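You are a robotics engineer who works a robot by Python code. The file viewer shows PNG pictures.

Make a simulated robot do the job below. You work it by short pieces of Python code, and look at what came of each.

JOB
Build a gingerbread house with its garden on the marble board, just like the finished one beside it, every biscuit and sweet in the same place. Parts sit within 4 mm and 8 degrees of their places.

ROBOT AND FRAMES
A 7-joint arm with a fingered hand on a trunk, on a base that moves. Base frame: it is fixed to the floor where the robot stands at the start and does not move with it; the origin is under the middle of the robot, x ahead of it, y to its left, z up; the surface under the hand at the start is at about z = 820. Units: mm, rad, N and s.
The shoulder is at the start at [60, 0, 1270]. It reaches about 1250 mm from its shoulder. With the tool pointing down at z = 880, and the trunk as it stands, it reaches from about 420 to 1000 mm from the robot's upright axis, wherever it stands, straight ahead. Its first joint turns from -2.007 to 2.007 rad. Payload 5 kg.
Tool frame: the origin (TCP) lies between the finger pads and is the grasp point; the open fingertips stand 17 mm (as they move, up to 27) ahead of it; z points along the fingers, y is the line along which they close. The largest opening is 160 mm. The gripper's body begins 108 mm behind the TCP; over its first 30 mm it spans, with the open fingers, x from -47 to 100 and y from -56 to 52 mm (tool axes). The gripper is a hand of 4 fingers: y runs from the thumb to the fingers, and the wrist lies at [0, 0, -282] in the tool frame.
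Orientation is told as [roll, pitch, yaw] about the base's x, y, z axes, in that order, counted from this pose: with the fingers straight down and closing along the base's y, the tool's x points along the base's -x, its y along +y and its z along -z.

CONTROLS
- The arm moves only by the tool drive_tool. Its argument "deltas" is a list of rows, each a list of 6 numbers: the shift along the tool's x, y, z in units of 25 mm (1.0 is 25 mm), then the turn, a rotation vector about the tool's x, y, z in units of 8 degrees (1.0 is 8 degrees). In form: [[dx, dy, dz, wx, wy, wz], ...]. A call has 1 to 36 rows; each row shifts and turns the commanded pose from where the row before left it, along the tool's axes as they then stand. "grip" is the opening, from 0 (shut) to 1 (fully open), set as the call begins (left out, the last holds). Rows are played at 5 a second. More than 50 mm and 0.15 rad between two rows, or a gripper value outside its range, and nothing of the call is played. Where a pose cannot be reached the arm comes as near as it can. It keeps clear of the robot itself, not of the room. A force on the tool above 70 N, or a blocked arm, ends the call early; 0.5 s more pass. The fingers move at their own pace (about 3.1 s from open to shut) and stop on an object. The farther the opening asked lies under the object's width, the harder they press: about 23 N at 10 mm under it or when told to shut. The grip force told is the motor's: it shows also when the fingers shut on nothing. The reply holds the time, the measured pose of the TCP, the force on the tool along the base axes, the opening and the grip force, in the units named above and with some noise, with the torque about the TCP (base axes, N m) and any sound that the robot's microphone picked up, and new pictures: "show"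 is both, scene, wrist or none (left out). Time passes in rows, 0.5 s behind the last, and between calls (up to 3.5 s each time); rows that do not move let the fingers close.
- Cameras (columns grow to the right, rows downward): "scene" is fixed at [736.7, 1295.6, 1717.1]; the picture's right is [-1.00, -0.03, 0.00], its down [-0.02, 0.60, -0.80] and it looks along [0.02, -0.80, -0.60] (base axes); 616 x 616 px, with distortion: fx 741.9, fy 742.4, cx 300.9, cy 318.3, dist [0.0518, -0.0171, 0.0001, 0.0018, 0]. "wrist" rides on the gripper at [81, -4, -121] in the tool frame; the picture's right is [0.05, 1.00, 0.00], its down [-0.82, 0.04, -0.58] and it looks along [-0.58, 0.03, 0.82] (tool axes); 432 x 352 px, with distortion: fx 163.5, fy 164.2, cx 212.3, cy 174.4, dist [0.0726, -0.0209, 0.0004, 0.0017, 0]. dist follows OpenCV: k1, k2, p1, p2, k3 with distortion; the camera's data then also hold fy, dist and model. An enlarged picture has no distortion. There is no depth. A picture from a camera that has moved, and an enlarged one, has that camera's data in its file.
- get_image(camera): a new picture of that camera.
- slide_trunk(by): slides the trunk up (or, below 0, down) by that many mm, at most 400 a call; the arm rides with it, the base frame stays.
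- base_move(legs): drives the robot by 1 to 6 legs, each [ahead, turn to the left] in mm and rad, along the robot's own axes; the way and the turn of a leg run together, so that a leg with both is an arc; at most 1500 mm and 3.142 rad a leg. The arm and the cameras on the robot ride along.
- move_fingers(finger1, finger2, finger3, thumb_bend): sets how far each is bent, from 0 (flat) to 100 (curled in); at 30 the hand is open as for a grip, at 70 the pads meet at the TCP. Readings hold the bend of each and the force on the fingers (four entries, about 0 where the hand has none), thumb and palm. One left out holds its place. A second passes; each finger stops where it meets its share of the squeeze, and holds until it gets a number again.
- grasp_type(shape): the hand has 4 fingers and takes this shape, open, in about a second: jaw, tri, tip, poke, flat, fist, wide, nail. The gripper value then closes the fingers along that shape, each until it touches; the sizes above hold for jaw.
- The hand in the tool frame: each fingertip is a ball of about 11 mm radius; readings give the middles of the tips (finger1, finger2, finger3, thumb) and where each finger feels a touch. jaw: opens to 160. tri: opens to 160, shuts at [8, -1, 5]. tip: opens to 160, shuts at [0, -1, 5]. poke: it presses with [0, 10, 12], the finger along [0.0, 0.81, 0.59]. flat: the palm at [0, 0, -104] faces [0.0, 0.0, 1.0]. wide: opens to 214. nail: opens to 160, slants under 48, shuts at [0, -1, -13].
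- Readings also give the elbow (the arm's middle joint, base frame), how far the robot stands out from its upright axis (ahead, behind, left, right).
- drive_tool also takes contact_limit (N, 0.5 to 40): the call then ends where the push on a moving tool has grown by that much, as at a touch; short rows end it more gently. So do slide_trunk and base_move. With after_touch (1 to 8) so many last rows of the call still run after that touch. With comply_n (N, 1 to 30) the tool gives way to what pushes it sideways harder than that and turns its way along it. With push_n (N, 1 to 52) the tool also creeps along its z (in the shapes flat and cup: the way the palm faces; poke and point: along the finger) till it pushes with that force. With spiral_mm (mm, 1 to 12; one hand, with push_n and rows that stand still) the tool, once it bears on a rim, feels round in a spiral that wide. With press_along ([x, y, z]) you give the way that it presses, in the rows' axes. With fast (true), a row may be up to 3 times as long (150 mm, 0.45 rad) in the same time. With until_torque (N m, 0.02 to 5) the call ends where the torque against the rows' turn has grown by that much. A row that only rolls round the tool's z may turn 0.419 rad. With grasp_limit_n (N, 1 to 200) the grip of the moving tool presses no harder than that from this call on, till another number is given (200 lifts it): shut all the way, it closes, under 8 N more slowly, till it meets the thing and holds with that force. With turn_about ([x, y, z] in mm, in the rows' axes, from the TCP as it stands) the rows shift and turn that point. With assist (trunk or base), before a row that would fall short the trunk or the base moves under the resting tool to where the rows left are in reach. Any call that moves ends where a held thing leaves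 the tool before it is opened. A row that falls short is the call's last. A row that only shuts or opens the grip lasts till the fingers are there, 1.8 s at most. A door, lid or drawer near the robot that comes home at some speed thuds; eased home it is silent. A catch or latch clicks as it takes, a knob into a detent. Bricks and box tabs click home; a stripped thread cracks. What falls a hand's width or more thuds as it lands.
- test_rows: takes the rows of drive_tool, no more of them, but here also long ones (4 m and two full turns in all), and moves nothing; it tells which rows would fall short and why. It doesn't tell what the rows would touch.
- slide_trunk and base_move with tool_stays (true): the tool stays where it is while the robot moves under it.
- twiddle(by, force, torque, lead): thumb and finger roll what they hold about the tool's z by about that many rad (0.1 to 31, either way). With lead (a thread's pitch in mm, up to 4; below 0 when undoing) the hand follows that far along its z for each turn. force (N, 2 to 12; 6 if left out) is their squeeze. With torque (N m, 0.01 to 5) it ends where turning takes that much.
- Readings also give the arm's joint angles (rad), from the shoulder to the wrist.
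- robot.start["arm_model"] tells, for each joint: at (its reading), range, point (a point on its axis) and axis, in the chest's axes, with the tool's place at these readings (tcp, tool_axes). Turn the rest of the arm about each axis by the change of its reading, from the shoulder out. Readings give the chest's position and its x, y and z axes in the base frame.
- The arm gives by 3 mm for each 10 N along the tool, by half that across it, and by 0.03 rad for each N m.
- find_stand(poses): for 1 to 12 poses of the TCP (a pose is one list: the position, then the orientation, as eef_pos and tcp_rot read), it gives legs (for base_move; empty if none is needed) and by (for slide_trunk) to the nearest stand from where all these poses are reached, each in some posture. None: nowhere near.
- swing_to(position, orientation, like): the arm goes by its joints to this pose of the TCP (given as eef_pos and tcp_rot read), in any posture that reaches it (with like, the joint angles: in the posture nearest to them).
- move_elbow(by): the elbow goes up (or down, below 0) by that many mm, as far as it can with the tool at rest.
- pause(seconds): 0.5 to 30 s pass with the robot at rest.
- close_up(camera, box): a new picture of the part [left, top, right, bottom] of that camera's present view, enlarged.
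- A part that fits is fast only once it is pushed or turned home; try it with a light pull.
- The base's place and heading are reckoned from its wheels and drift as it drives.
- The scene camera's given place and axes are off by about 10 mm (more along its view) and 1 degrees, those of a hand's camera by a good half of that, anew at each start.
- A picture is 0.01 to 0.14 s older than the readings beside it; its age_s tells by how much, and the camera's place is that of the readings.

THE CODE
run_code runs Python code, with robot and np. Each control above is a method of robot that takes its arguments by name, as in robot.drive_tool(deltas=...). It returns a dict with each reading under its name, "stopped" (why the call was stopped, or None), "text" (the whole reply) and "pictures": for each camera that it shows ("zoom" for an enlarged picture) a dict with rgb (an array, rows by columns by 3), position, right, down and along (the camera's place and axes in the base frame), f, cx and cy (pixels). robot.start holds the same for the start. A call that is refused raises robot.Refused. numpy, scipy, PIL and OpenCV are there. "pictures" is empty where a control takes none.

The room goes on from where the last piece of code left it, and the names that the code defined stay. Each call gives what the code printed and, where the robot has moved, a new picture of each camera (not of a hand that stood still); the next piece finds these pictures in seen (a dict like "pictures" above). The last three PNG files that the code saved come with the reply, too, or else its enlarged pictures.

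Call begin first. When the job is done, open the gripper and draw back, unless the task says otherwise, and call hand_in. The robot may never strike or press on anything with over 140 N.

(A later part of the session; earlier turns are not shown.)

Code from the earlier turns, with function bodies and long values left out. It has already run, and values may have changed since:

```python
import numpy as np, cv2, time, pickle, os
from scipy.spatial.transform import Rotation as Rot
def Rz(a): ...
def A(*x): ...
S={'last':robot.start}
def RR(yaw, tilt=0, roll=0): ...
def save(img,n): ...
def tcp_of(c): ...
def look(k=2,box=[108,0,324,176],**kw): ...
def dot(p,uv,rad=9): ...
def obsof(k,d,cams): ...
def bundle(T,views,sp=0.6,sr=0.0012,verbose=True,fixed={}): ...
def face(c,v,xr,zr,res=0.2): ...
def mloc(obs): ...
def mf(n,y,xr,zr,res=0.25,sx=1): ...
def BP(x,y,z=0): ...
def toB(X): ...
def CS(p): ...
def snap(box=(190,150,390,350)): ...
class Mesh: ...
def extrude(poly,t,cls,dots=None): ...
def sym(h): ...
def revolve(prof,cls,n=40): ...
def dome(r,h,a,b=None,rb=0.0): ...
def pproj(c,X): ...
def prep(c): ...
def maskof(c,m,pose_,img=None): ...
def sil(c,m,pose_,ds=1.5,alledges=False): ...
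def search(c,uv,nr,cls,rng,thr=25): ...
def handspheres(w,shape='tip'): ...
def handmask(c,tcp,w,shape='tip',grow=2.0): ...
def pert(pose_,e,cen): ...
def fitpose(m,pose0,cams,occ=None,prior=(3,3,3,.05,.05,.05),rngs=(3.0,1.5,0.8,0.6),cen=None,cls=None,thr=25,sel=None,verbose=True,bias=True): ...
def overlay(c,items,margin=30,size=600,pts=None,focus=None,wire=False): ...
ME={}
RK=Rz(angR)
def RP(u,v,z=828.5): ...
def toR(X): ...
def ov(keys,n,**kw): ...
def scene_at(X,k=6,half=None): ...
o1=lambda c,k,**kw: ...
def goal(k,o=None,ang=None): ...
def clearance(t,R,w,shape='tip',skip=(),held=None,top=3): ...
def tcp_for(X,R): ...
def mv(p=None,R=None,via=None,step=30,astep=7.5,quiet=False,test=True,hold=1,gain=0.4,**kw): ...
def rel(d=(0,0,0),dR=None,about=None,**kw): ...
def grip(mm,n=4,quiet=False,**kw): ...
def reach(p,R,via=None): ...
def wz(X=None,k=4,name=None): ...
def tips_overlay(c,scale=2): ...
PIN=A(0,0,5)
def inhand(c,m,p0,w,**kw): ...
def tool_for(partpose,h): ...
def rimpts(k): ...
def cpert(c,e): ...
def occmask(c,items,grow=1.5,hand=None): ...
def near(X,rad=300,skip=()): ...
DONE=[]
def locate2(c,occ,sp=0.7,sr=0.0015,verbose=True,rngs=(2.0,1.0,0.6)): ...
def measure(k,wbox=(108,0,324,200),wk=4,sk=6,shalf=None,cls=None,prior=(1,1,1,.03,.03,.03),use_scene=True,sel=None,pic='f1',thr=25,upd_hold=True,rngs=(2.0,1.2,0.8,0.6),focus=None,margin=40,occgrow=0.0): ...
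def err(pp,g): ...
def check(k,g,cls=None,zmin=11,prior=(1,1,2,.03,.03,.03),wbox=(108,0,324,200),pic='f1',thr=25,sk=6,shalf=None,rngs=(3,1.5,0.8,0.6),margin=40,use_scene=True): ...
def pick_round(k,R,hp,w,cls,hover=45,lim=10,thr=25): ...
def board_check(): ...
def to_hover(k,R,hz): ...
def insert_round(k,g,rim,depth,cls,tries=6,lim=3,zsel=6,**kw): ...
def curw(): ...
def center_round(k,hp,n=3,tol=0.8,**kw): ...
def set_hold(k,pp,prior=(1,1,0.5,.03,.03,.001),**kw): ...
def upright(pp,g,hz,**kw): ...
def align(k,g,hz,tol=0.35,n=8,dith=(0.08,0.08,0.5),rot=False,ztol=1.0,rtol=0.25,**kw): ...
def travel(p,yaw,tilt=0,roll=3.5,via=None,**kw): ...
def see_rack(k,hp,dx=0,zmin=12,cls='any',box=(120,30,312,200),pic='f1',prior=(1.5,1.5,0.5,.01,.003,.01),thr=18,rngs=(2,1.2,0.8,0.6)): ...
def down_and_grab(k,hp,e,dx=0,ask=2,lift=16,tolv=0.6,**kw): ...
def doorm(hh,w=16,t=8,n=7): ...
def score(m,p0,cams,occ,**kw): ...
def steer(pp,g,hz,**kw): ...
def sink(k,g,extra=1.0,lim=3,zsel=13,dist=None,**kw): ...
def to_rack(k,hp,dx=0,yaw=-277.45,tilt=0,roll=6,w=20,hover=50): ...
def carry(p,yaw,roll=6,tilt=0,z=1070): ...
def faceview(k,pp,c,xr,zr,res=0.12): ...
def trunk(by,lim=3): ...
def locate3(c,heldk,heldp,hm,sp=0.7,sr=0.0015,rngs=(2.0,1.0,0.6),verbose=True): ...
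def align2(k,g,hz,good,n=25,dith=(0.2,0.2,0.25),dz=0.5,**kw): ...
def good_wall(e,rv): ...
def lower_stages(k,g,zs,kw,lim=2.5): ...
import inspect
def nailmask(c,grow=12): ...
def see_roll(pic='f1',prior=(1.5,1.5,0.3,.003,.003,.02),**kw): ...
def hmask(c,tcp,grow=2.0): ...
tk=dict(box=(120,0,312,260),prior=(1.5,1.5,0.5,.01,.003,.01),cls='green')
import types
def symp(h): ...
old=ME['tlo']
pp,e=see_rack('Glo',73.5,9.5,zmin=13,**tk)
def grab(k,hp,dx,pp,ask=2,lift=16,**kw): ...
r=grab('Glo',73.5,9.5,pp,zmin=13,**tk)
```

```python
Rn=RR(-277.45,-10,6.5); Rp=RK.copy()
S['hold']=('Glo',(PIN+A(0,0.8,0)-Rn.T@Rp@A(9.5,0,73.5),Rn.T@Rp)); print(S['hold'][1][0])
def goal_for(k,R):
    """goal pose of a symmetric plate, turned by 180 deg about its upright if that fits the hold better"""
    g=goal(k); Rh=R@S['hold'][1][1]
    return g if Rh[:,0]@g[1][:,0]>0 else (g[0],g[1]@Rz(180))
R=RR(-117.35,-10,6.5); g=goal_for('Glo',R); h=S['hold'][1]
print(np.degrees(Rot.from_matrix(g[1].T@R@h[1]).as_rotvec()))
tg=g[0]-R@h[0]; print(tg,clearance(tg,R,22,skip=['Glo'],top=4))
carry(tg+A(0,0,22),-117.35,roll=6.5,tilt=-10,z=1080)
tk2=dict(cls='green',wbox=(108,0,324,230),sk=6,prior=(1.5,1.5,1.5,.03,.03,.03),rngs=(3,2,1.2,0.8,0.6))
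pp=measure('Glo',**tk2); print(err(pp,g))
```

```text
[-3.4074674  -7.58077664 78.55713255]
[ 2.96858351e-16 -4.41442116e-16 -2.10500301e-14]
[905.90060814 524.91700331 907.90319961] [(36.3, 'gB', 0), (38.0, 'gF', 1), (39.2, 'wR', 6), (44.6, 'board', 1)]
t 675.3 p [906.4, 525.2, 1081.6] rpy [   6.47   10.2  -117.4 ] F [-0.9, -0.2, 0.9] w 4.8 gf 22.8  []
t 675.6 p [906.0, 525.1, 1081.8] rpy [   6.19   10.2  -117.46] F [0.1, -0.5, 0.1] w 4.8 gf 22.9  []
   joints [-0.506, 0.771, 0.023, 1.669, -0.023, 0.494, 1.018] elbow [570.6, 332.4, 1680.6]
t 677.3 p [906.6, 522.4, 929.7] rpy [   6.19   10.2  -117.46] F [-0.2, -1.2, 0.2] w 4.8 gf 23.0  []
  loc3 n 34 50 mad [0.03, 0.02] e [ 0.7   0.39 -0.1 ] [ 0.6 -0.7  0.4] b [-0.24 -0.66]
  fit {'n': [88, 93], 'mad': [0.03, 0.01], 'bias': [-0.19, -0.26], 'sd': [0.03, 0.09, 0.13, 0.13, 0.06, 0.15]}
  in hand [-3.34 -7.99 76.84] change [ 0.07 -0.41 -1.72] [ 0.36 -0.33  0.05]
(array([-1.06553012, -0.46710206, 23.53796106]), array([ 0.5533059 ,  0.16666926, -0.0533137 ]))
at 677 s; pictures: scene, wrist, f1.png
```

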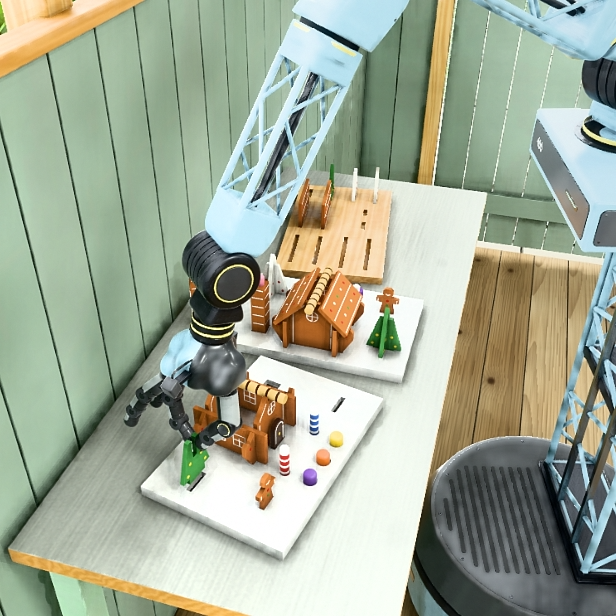

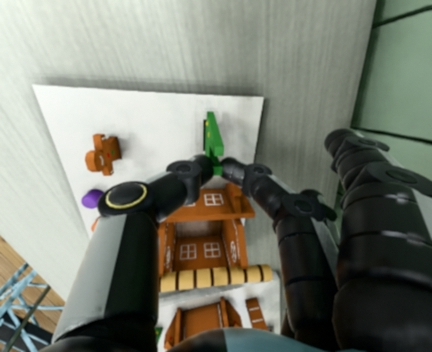

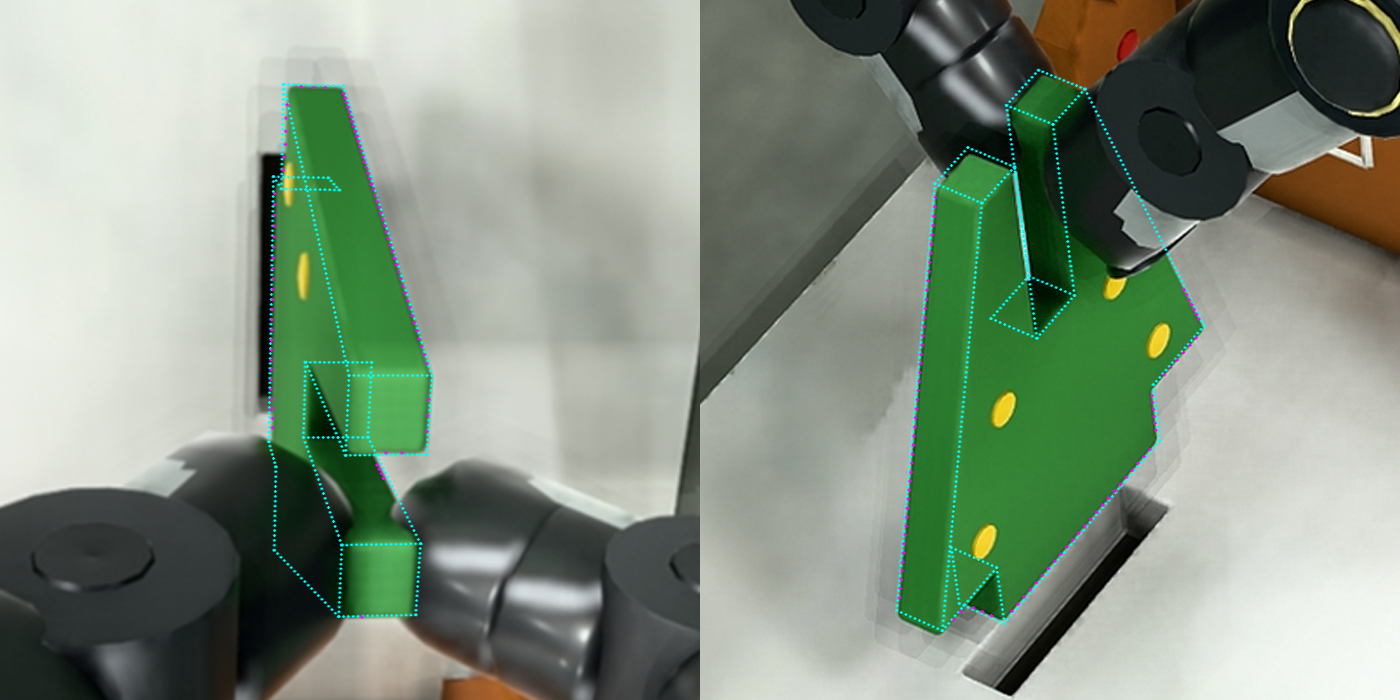

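```python
save(faceview('Glo',pp,S['cams'][1],(-42,42),(-6,88),res=0.1),'f2')
tk2=dict(cls='green',wbox=(70,0,340,250),sk=6,prior=(.7,.7,.7,.01,.01,.01),rngs=(2,1.2,0.8,0.6))
steer(pp,g,13,step=8)
pp=measure('Glo',**tk2); print(err(pp,g))
```

```text
t 678.4 p [907.5, 524.4, 919.1] rpy [   6.93    9.97 -117.28] F [0.1, 1.1, 0.3] w 4.8 gf 23.1  []
  loc3 n 14 58 mad [0.03, 0.04] e [ 0.36  0.47 -0.33] [ 0.9 -0.6  1.4] b [-0.31 -0.71]
  fit {'n': [88, 94], 'mad': [0.03, 0.02], 'bias': [-0.12, -0.31], 'sd': [0.03, 0.1, 0.13, 0.13, 0.06, 0.13]}
  in hand [-4.36 -7.76 77.34] change [-1.03  0.23  0.5 ] [-0.26 -0.57  0.23]
(array([-0.50781708,  0.51735701, 12.50497068]), array([-0.43894895,  0.9090543 , -0.39547389]))
at 678 s; pictures: scene, wrist, f2.png, f1.png
```

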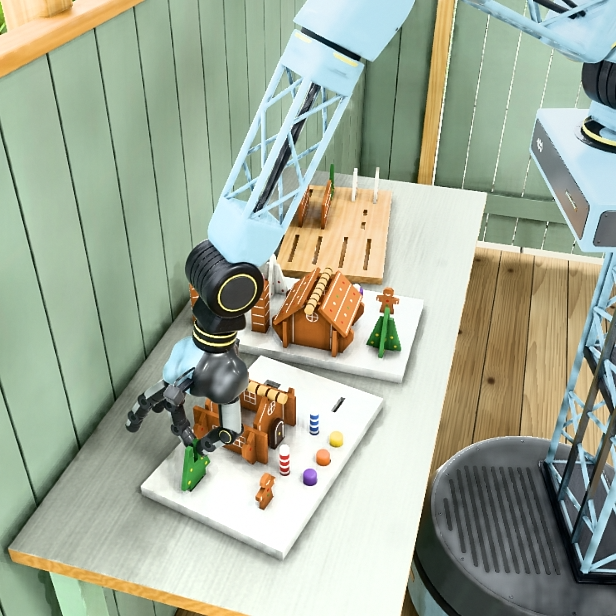

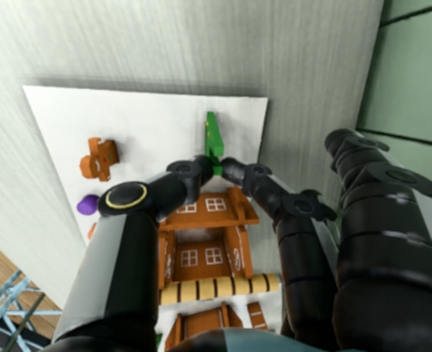

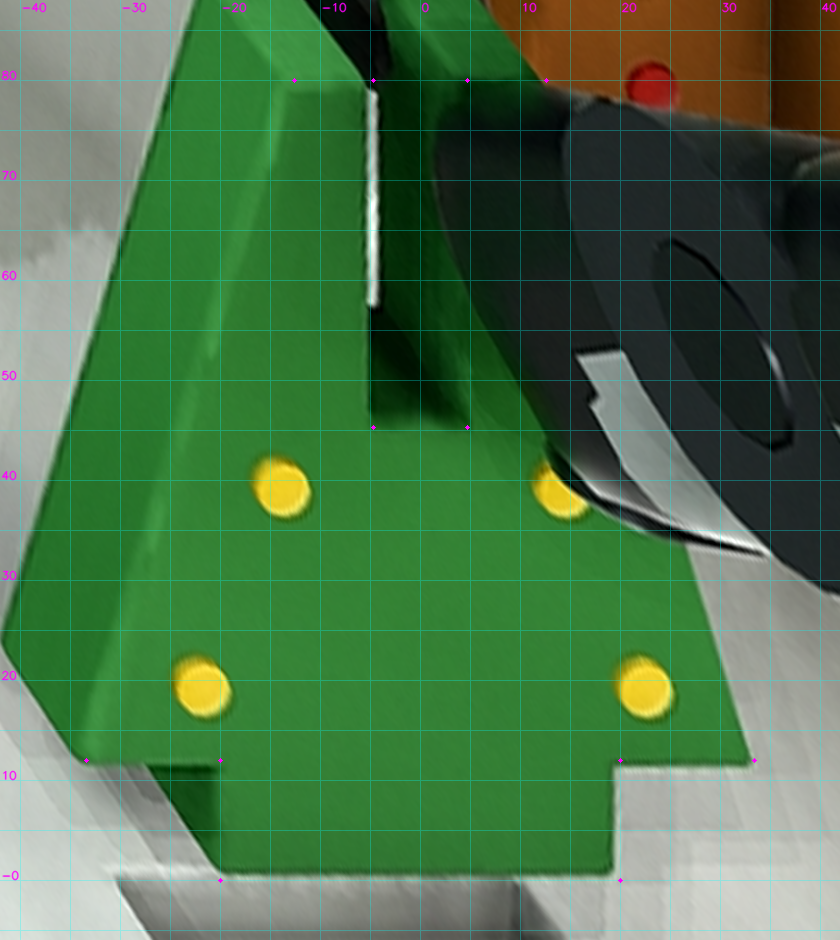

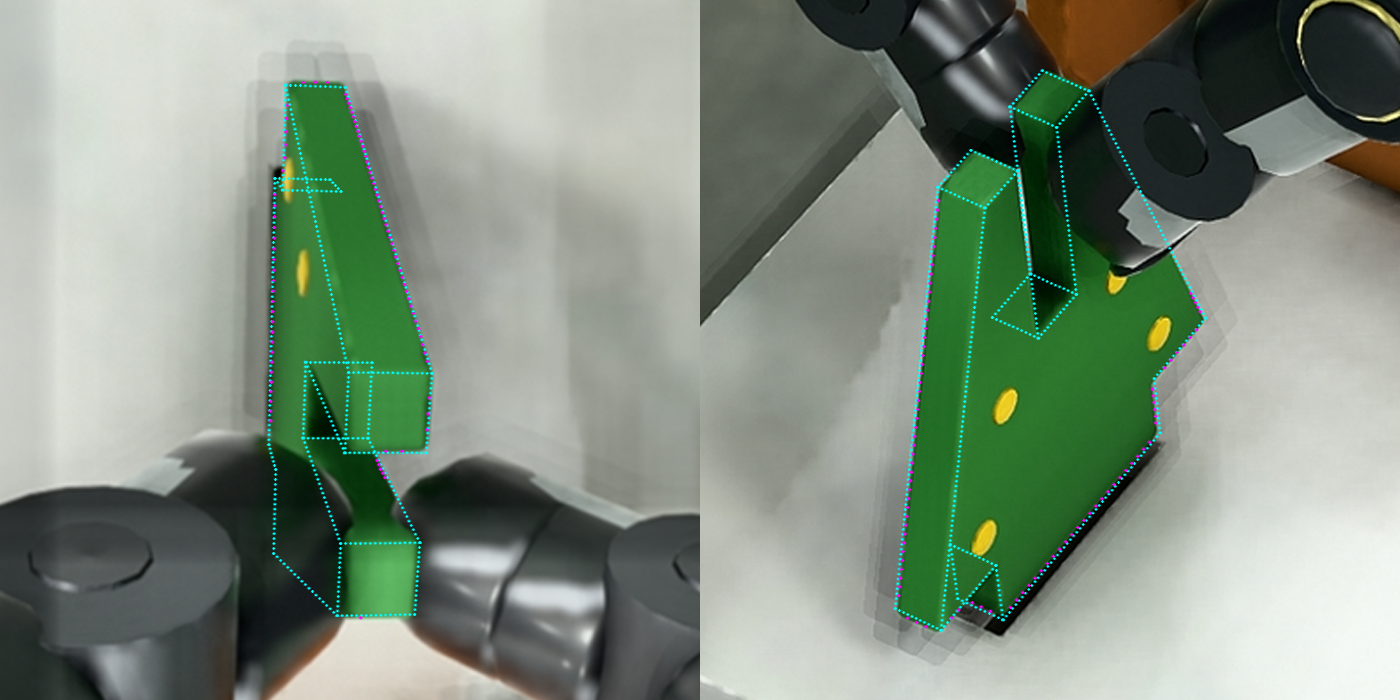

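```python
ME['tlo']=extrude(symp([(20,0),(20,11.1),(33.5,11.1),(12.8,78.8),(4.7,78.8),(4.7,44.6)]),8,'green')
pp=measure('Glo',**tk2); print(err(pp,g))
pp,ok=align2('Glo',g,12,lambda e,rv: abs(e[0])<0.35 and abs(e[1])+abs(rv[2])*0.35<0.35 and abs(rv[0])<0.8 and abs(rv[1])<0.8,n=12,dith=(0.1,0.1,0.1),**tk2)
save(faceview('Glo',pp,S['cams'][1],(-42,42),(-10,40),res=0.08),'f2')
```

```text
loc3 n 14 58 mad [0.03, 0.04] e [ 0.37  0.46 -0.34] [ 0.9 -0.6  1.4] b [-0.31 -0.71]
  fit {'n': [88, 97], 'mad': [0.03, 0.02], 'bias': [-0.09, -0.23], 'sd': [0.03, 0.09, 0.12, 0.12, 0.06, 0.11]}
  in hand [-4.45 -7.72 77.24] change [-0.09  0.05 -0.1 ] [0.09 0.13 0.02]
(array([-0.61919534,  0.47930012, 12.58808727]), array([-0.34274196,  0.7735495 , -0.38486318]))
Glo err [-0.6, 0.49, 12.62] rot [-0.34, 0.76, -0.38] [0.03, 0.02] [89, 97] 
Glo err [0.16, -0.24, 11.69] rot [0.29, -0.36, 0.26] [0.03, 0.02] [89, 98] OK
  loc3 n 39 59 mad [0.02, 0.07] e [ 0.53 -0.33 -0.45] [-0.6  0.3  0.5] b [-0.26 -0.61]
  fit {'n': [89, 98], 'mad': [0.03, 0.02], 'bias': [-0.07, -0.21], 'sd': [0.03, 0.09, 0.12, 0.12, 0.06, 0.11]}
  in hand [-4.11 -7.78 77.3 ] change [ 0.33 -0.06  0.08] [ 0.05  0.22 -0.11]
at 679 s; pictures: scene, wrist, f1.png, f2.png
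```

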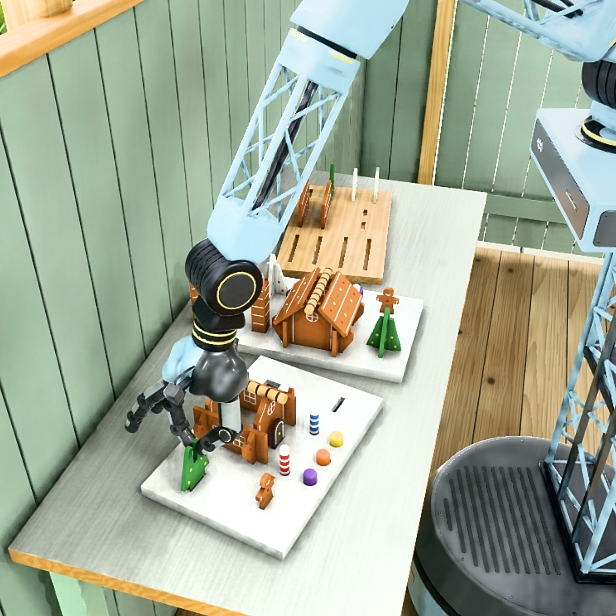

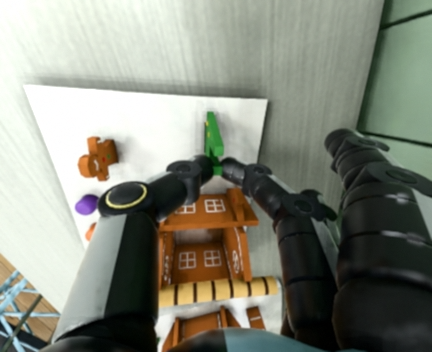

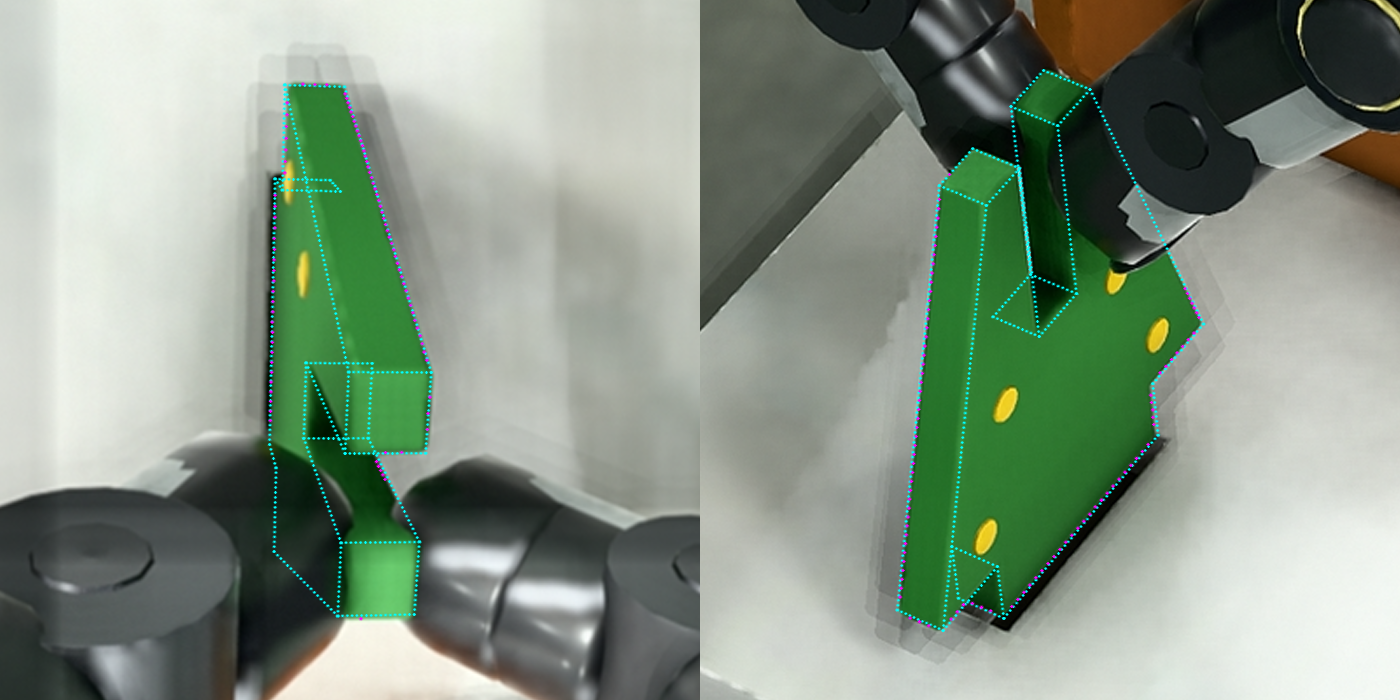

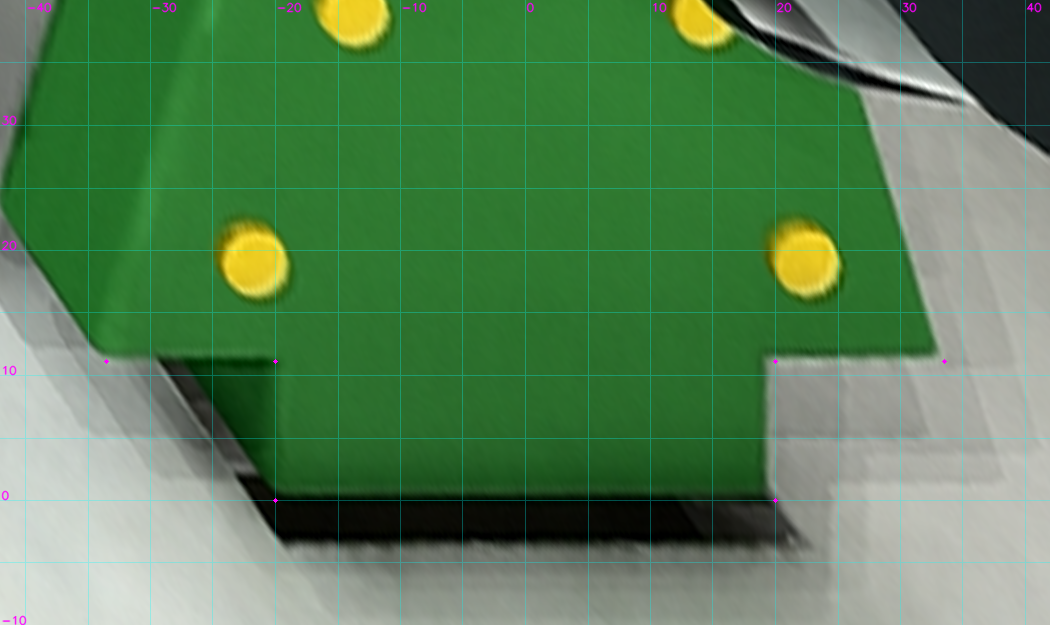

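```python
tk3=dict(tk2); tk3['sel']=lambda P:P[:,2]>10.5
pp,e,r=lower_stages('Glo',g,[7,0.3],tk3,lim=2.5)
print(r['force'],r['finger forces'],r['stopped'])
```

```text
t 680.0 p [906.7, 524.3, 914.4] rpy [   6.47   10.71 -116.88] F [-0.4, 1.5, -0.4] w 4.8 gf 22.7  []
   chest 1352.2 -> 1347.1 [-0.503, 1.018, 0.021, 1.625, -0.024, 0.279, 1.002]
   -> Glo [ 0.34 -0.6   8.04] [ 0.27 -0.14  0.2 ] [0.03, 0.01] [65, 67] hold [-4.31 -7.68 77.22]
t 681.4 p [906.1, 523.5, 907.0] rpy [   6.47   10.71 -116.88] F [-0.4, -0.1, 0.4] w 4.9 gf 23.1 STOP:the force on the tool changed by as much as was asked; the commanded pose is now the measured one []
   chest 1347.1 -> 1339.2 [-0.503, 1.018, 0.021, 1.625, -0.023, 0.279, 1.002]
   -> Glo [-0.04 -0.62  0.22] [ 0.47 -0.07  0.17] [0.02, 0.01] [66, 67] hold [-4.48 -7.87 77.24]
[-0.4, -0.1, 0.4] [0.1, 20.1, 0.0, 0.1, 20.3, 0.0] the force on the tool changed by as much as was asked; the commanded pose is now the measured one
at 681 s; pictures: scene, wrist, f1.png
```

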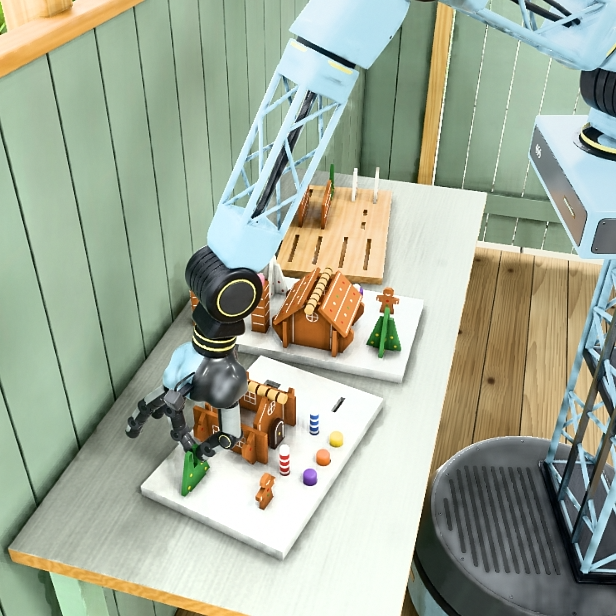

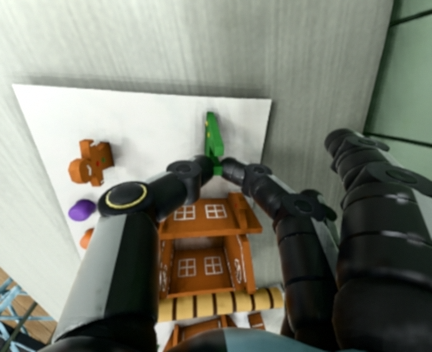

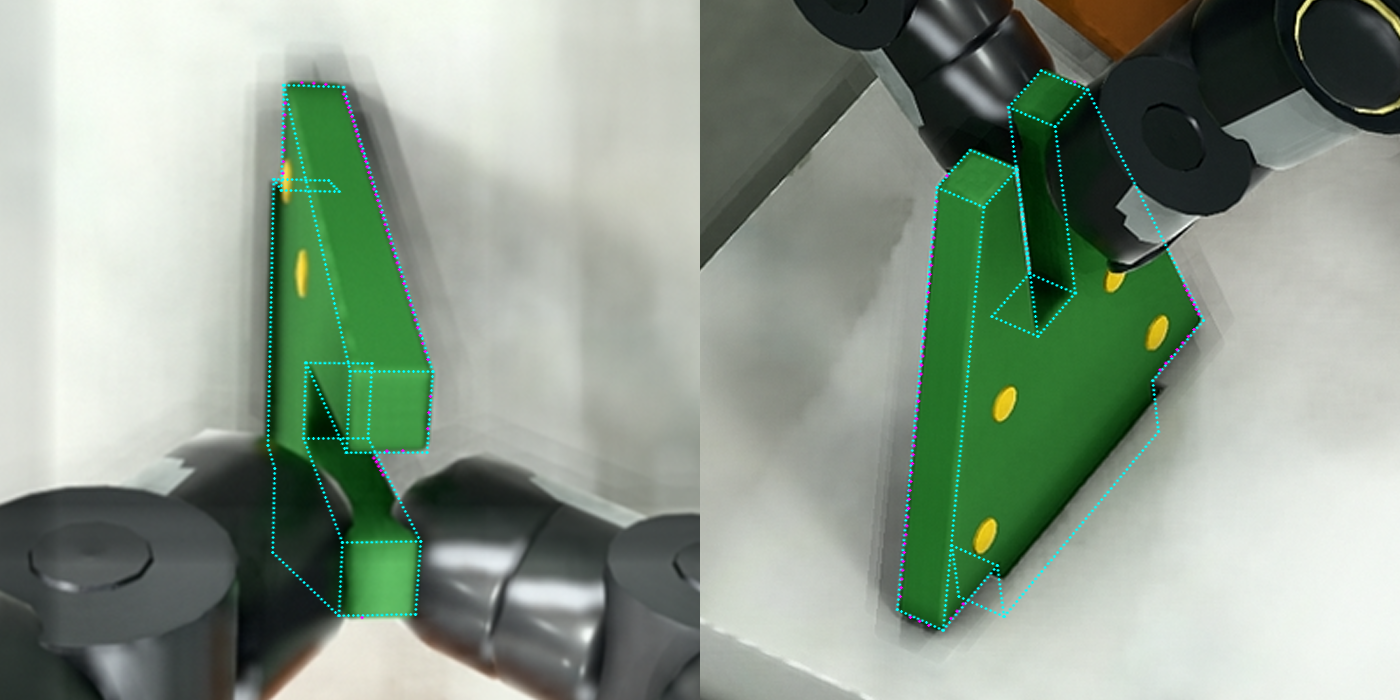

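```python
r=grip(20,n=5); S['hold']=None
r=trunk(25,lim=None)
def addDone(k):
    DONE.append(k) if isinstance(DONE,list) else DONE.add(k)
addDone('Glo')
pp=check('Glo',g,cls='green',zmin=10.5,wbox=(70,0,340,250),prior=(1,1,1,.02,.02,.02),pic='f2')
to_rack('Gup',76,0,yaw=-277.45,tilt=0,roll=6.2,w=18,hover=50)
pp,e=see_rack('Gup',76,0,zmin=10,**tk)
```

```text
t 683.6 p [906.1, 523.5, 906.8] rpy [   6.47   10.71 -116.88] F [-0.3, 0.0, 0.0] w 20.0 gf 0.1  []
t 684.6 p [905.5, 524.7, 931.3] rpy [   6.47   10.71 -116.88] F [0.5, 0.3, 0.4] w 20.0 gf 0.1  []
   chest 1339.2 -> 1362.5 [-0.503, 1.014, 0.021, 1.628, -0.023, 0.279, 1.002]
  loc wrist n 45 mad 0.02 e [-1.18  0.04 -0.09] [ 0.3  1.4 -1.2] b -0.21
  fit {'n': [119, 107], 'mad': [0.06, 0.03], 'bias': [-0.32, -0.28], 'sd': [0.02, 0.1, 0.16, 0.1, 0.06, 0.09]}
Glo off goal [ 0.36 -0.33  0.75] deg [ 0.2  -0.32 -0.15]
clear [(12.8, 'Wup', 6), (13.8, 'Wlo', 0), (38.4, 'r3', 1), (40.6, 'r4', 1)]
t 693.7 p [688.1, -440.3, 1047.8] rpy [ 6.19 -0.34 82.33] F [-0.2, 0.2, 0.1] w 18.5 gf 0.1  []
t 693.9 p [688.4, -440.1, 1047.5] rpy [ 6.19 -0.23 82.45] F [-0.5, -0.4, -0.6] w 18.5 gf 0.0  []
   joints [0.473, 1.026, -0.651, 1.484, 0.607, 0.927, 1.972] elbow [616.7, -80.2, 1594.2]
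t 695.1 p [688.0, -442.0, 959.9] rpy [ 6.07 -0.29 82.51] F [-0.4, 0.4, -0.3] w 18.5 gf 0.0  []
  fit {'n': [126], 'mad': [0.05], 'bias': [-0.23], 'sd': [0.08, 0.42, 0.49, 0.43, 0.09, 0.23]}
Gup seen off [-0.87  0.41 -0.19] [ 0.02 -0.09  0.17] pinch off (u,v,z) [ 0.77  0.66 50.17] tool yaw [ 6.15 -0.15 82.55]
at 695 s; pictures: scene, wrist, f2.png, f1.png
```

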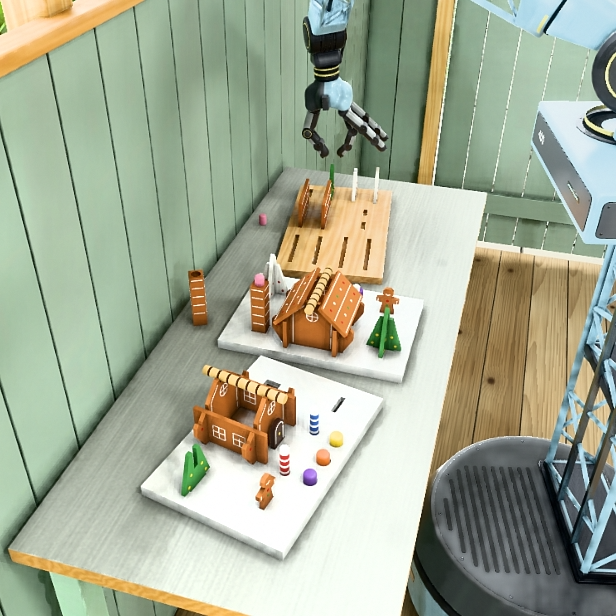

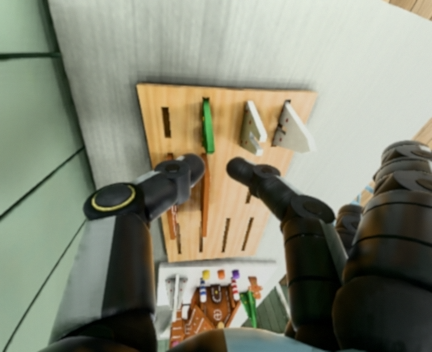

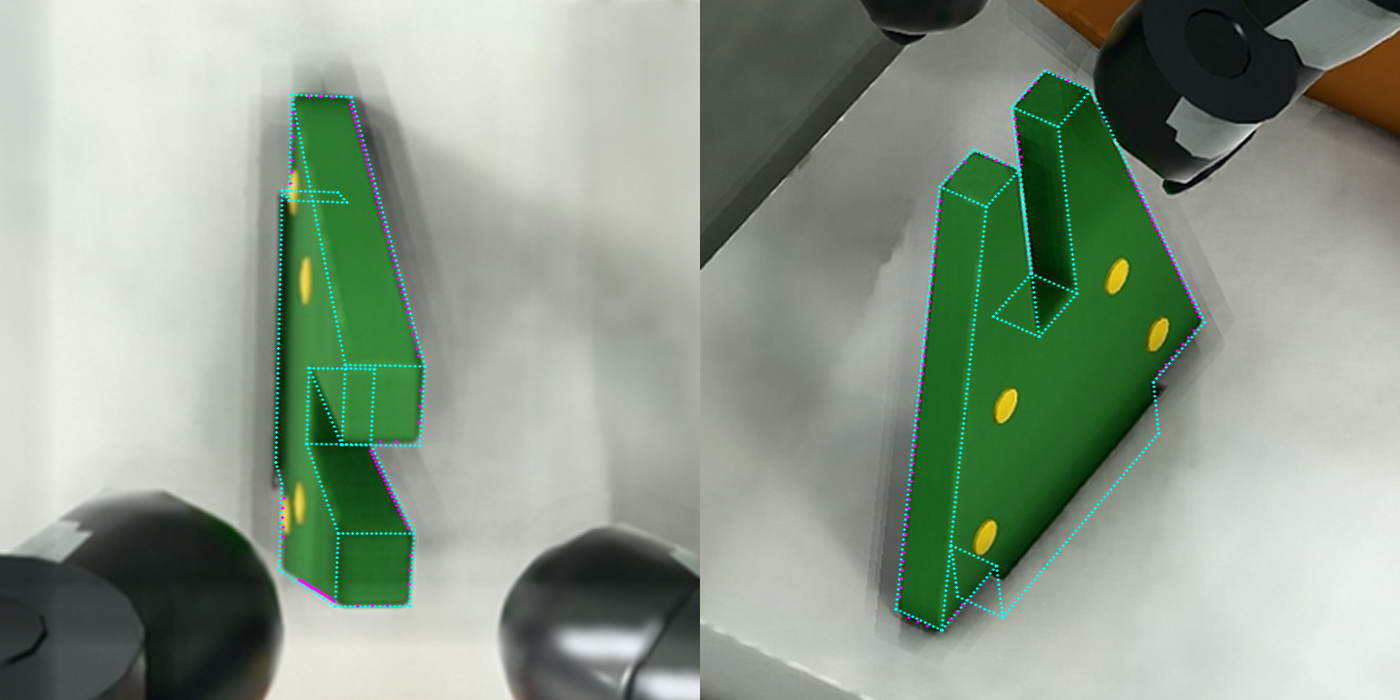

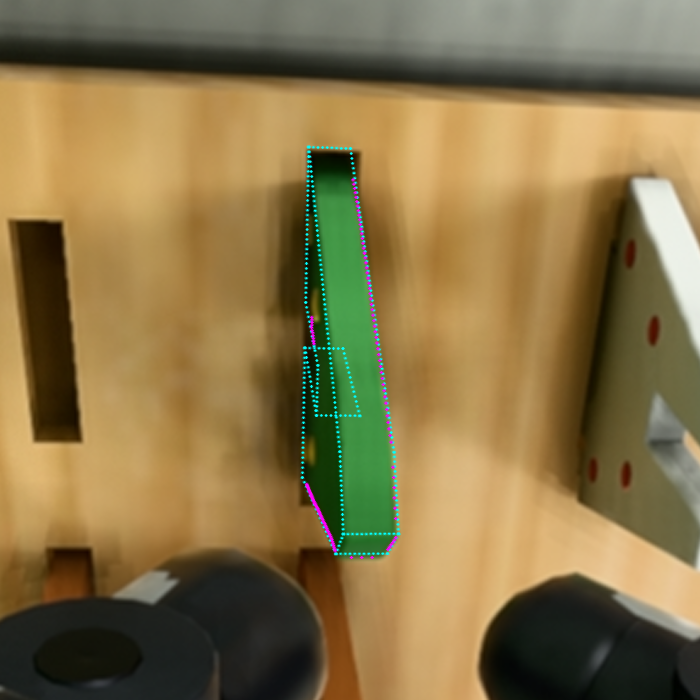

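```python
def descend(k,hp,dx,e,**kw):
    rel([-e[0],-e[1],-(e[2]-24)],quiet=True)
    pp,e=see_rack(k,hp,dx,pic=None,**kw)
    r=rel([-e[0]*.8,-e[1]*.8,-(e[2]-10)],step=4,contact_limit=3); assert not r['stopped']
    pp,e=see_rack(k,hp,dx,pic=None,**kw)
    r=rel([-e[0]*.7,-e[1]*.7,-e[2]],step=3,contact_limit=2.5); assert not r['stopped']
    for i in range(4):
        pp,e=see_rack(k,hp,dx,**kw); eu=e@RK
        if (abs(eu[0])<1.0 and abs(eu[1])<0.9 and abs(eu[2])<1.0) or i==3: break
        rel(-e*0.7,quiet=True)
    return pp,e
def grab(k,pp,ask=2,lift=16):
    t,Rt=S['tcpv']
    r=grip(ask,n=8); print(r['finger forces'],r.get('touch'),r['bend'],r.get('mean force'))
    S['hold']=(k,(Rt.T@(pp[0]-t),Rt.T@pp[1])); print('hold',S['hold'][1][0].round(2))
    r=rel([0,0,lift],step=2,contact_limit=6); print(r['finger forces'],r.get('touch'))
    return r
pp,e=see_rack('Gup',84,0,zmin=10,pic=None,**tk)
pp,e=descend('Gup',84,0,e,zmin=10,**tk)
save(scene_at(pp[0]+A(0,0,70),k=6)['rgb'],'f2')
```

```text
fit {'n': [127], 'mad': [0.05], 'bias': [-0.21], 'sd': [0.08, 0.42, 0.49, 0.43, 0.09, 0.23]}
Gup seen off [-0.98  0.41 -0.19] [ 0.02 -0.02  0.24] pinch off (u,v,z) [ 0.79  0.67 42.16] tool yaw [ 6.15 -0.15 82.55]
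  fit {'n': [124], 'mad': [0.06], 'bias': [-0.16], 'sd': [0.08, 0.46, 0.48, 0.45, 0.09, 0.21]}
Gup seen off [-0.83  1.04 -0.14] [0.02 0.13 0.23] pinch off (u,v,z) [ 0.12  0.44 24.68] tool yaw [ 6.11 -0.14 82.49]
t 697.1 p [690.7, -442.8, 926.2] rpy [ 6.07 -0.29 82.51] F [-0.3, 0.0, -0.1] w 18.5 gf 0.0  []
  fit {'n': [123], 'mad': [0.06], 'bias': [-0.14], 'sd': [0.09, 0.47, 0.48, 0.44, 0.1, 0.21]}
Gup seen off [-0.55  0.73 -0.2 ] [0.02 0.23 0.42] pinch off (u,v,z) [-0.52 -2.19  9.35] tool yaw [ 6.14 -0.14 82.59]
t 698.2 p [689.3, -441.8, 917.4] rpy [ 6.07 -0.29 82.51] F [0.0, 0.6, 0.3] w 18.5 gf 0.0  []
  fit {'n': [87], 'mad': [0.04], 'bias': [-0.19], 'sd': [0.09, 0.51, 0.48, 0.47, 0.11, 0.35]}
Gup seen off [-0.62 -0.09 -0.22] [0.03 0.21 0.34] pinch off (u,v,z) [-0.62 -0.45 -0.07] tool yaw [ 6.14 -0.25 82.57]
at 698 s; pictures: scene, wrist, f1.png, f2.png
```

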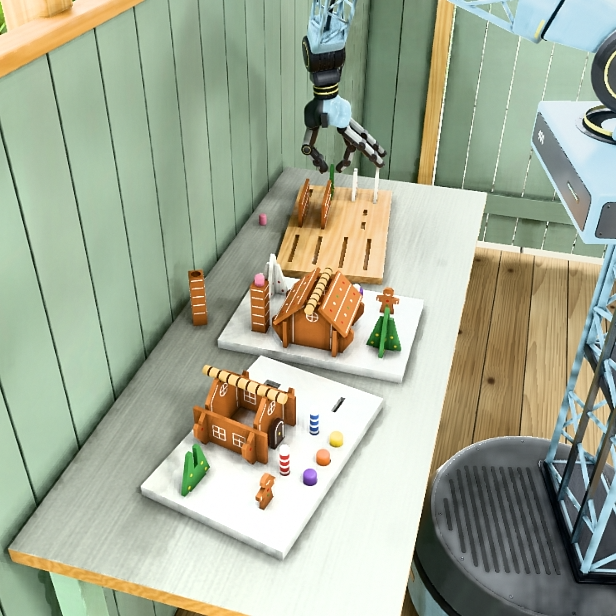

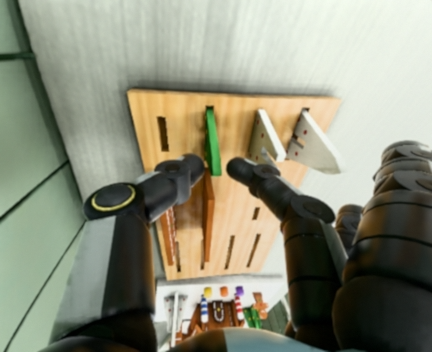

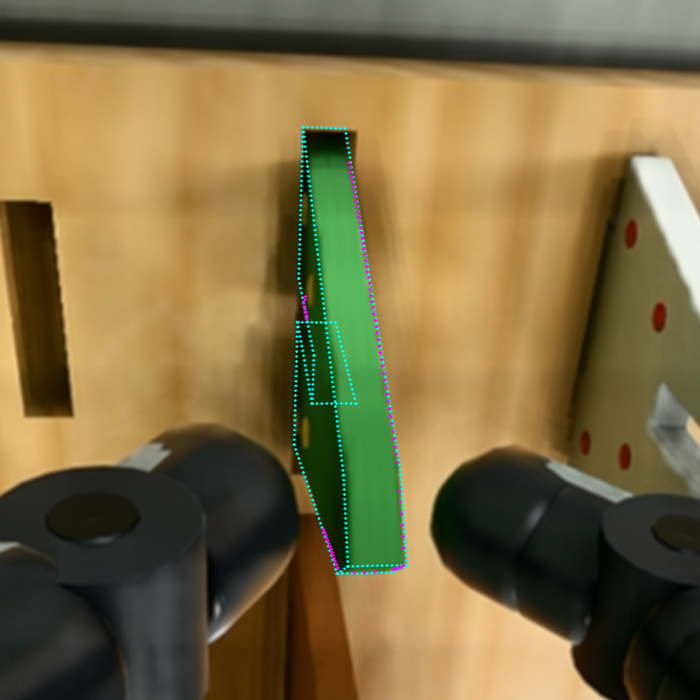

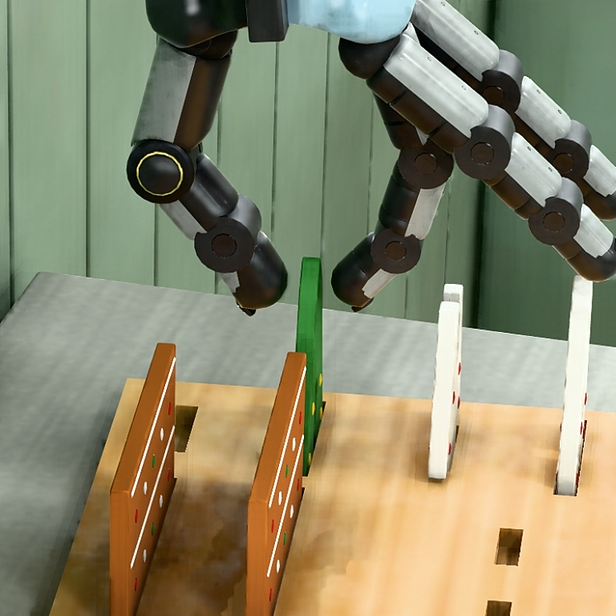

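```python
r=grab('Gup',pp)
R=RR(-27.35,0,6.2); g=goal_for('Gup',R); h=S['hold'][1]
print(np.degrees(Rot.from_matrix(g[1].T@R@h[1]).as_rotvec()))
tg=g[0]-R@h[0]; print(tg,clearance(tg,R,8,skip=['Gup'],top=4),clearance(tg,R,20,skip=['Gup'],top=4))
carry(tg+A(0,0,85),-27.35,roll=6.2,tilt=0,z=1090)
tk1=dict(cls='green',wbox=(70,0,340,250),sk=5,prior=(1.5,1.5,1.5,.02,.02,.02),rngs=(3,2,1.2,0.8,0.6))
pp=measure('Gup',**tk1); print(err(pp,g))
save(faceview('Gup',pp,S['cams'][1],(-42,42),(-6,100),res=0.11),'f2')
```

```text
t 700.8 p [689.8, -442.2, 917.5] rpy [ 6.07 -0.29 82.51] F [-0.7, -0.5, -0.4] w 4.8 gf 22.8  []
[0.1, 21.1, 0.1, 0.1, 21.0, 0.0] [None, [-0.2, 5.1, 5.2], None, [0.3, -4.5, 3.4]] [22.0, 70.0, 22.0, 69.0] [-0.04, -0.02, 0.07]
hold [ 6.00e-02 -8.49e+00  8.85e+01]
t 703.0 p [690.3, -442.1, 934.9] rpy [ 6.07 -0.29 82.51] F [0.1, 0.4, -0.8] w 4.8 gf 23.2  []
[0.0, 21.1, 0.0, 0.0, 21.1, 0.0] [None, [-0.1, 5.1, 5.0], None, [-0.6, -4.3, 3.7]]
[0.09131615 0.45881724 0.32486692]
[911.39921626 532.46222931 928.49727098] [(-0.3, 'Glo', 1), (43.1, 'gB', 1), (44.6, 'wR', 1), (49.4, 'roll', 1)] [(3.3, 'Glo', 1), (39.1, 'gB', 1), (41.6, 'wR', 1), (48.1, 'roll', 1)]
t 712.5 p [911.7, 530.4, 1086.2] rpy [  6.19  -0.17 -26.99] F [-1.0, -0.5, -0.6] w 4.7 gf 22.9  []
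t 712.8 p [912.1, 530.8, 1086.0] rpy [  6.3   -0.29 -27.22] F [-0.1, 0.2, -0.2] w 4.7 gf 22.8  []
   joints [-0.195, 0.892, 0.471, 1.543, -0.464, 0.721, -0.278] elbow [639.7, 243.9, 1649.0]
t 714.0 p [913.7, 532.9, 1012.1] rpy [  6.13  -0.11 -27.1 ] F [0.8, -1.0, -0.9] w 4.7 gf 23.3  []
  loc3 n 35 162 mad [0.03, 0.07] e [ 0.99 -0.12  0.3 ] [1.7 0.6 1.4] b [ 0.48 -1.19]
  fit {'n': [61, 66], 'mad': [0.06, 0.02], 'bias': [-0.3, -0.31], 'sd': [0.08, 0.04, 0.12, 0.1, 0.17, 0.13]}
  in hand [-0.23 -8.56 86.45] change [-0.29 -0.07 -2.05] [-0.19 -0.31  0.36]
(array([ 0.52694774, -1.1241557 , 84.73617782]), array([ 0.15082413, -0.26788795,  0.27657047]))
at 714 s; pictures: scene, wrist, f1.png, f2.png
```

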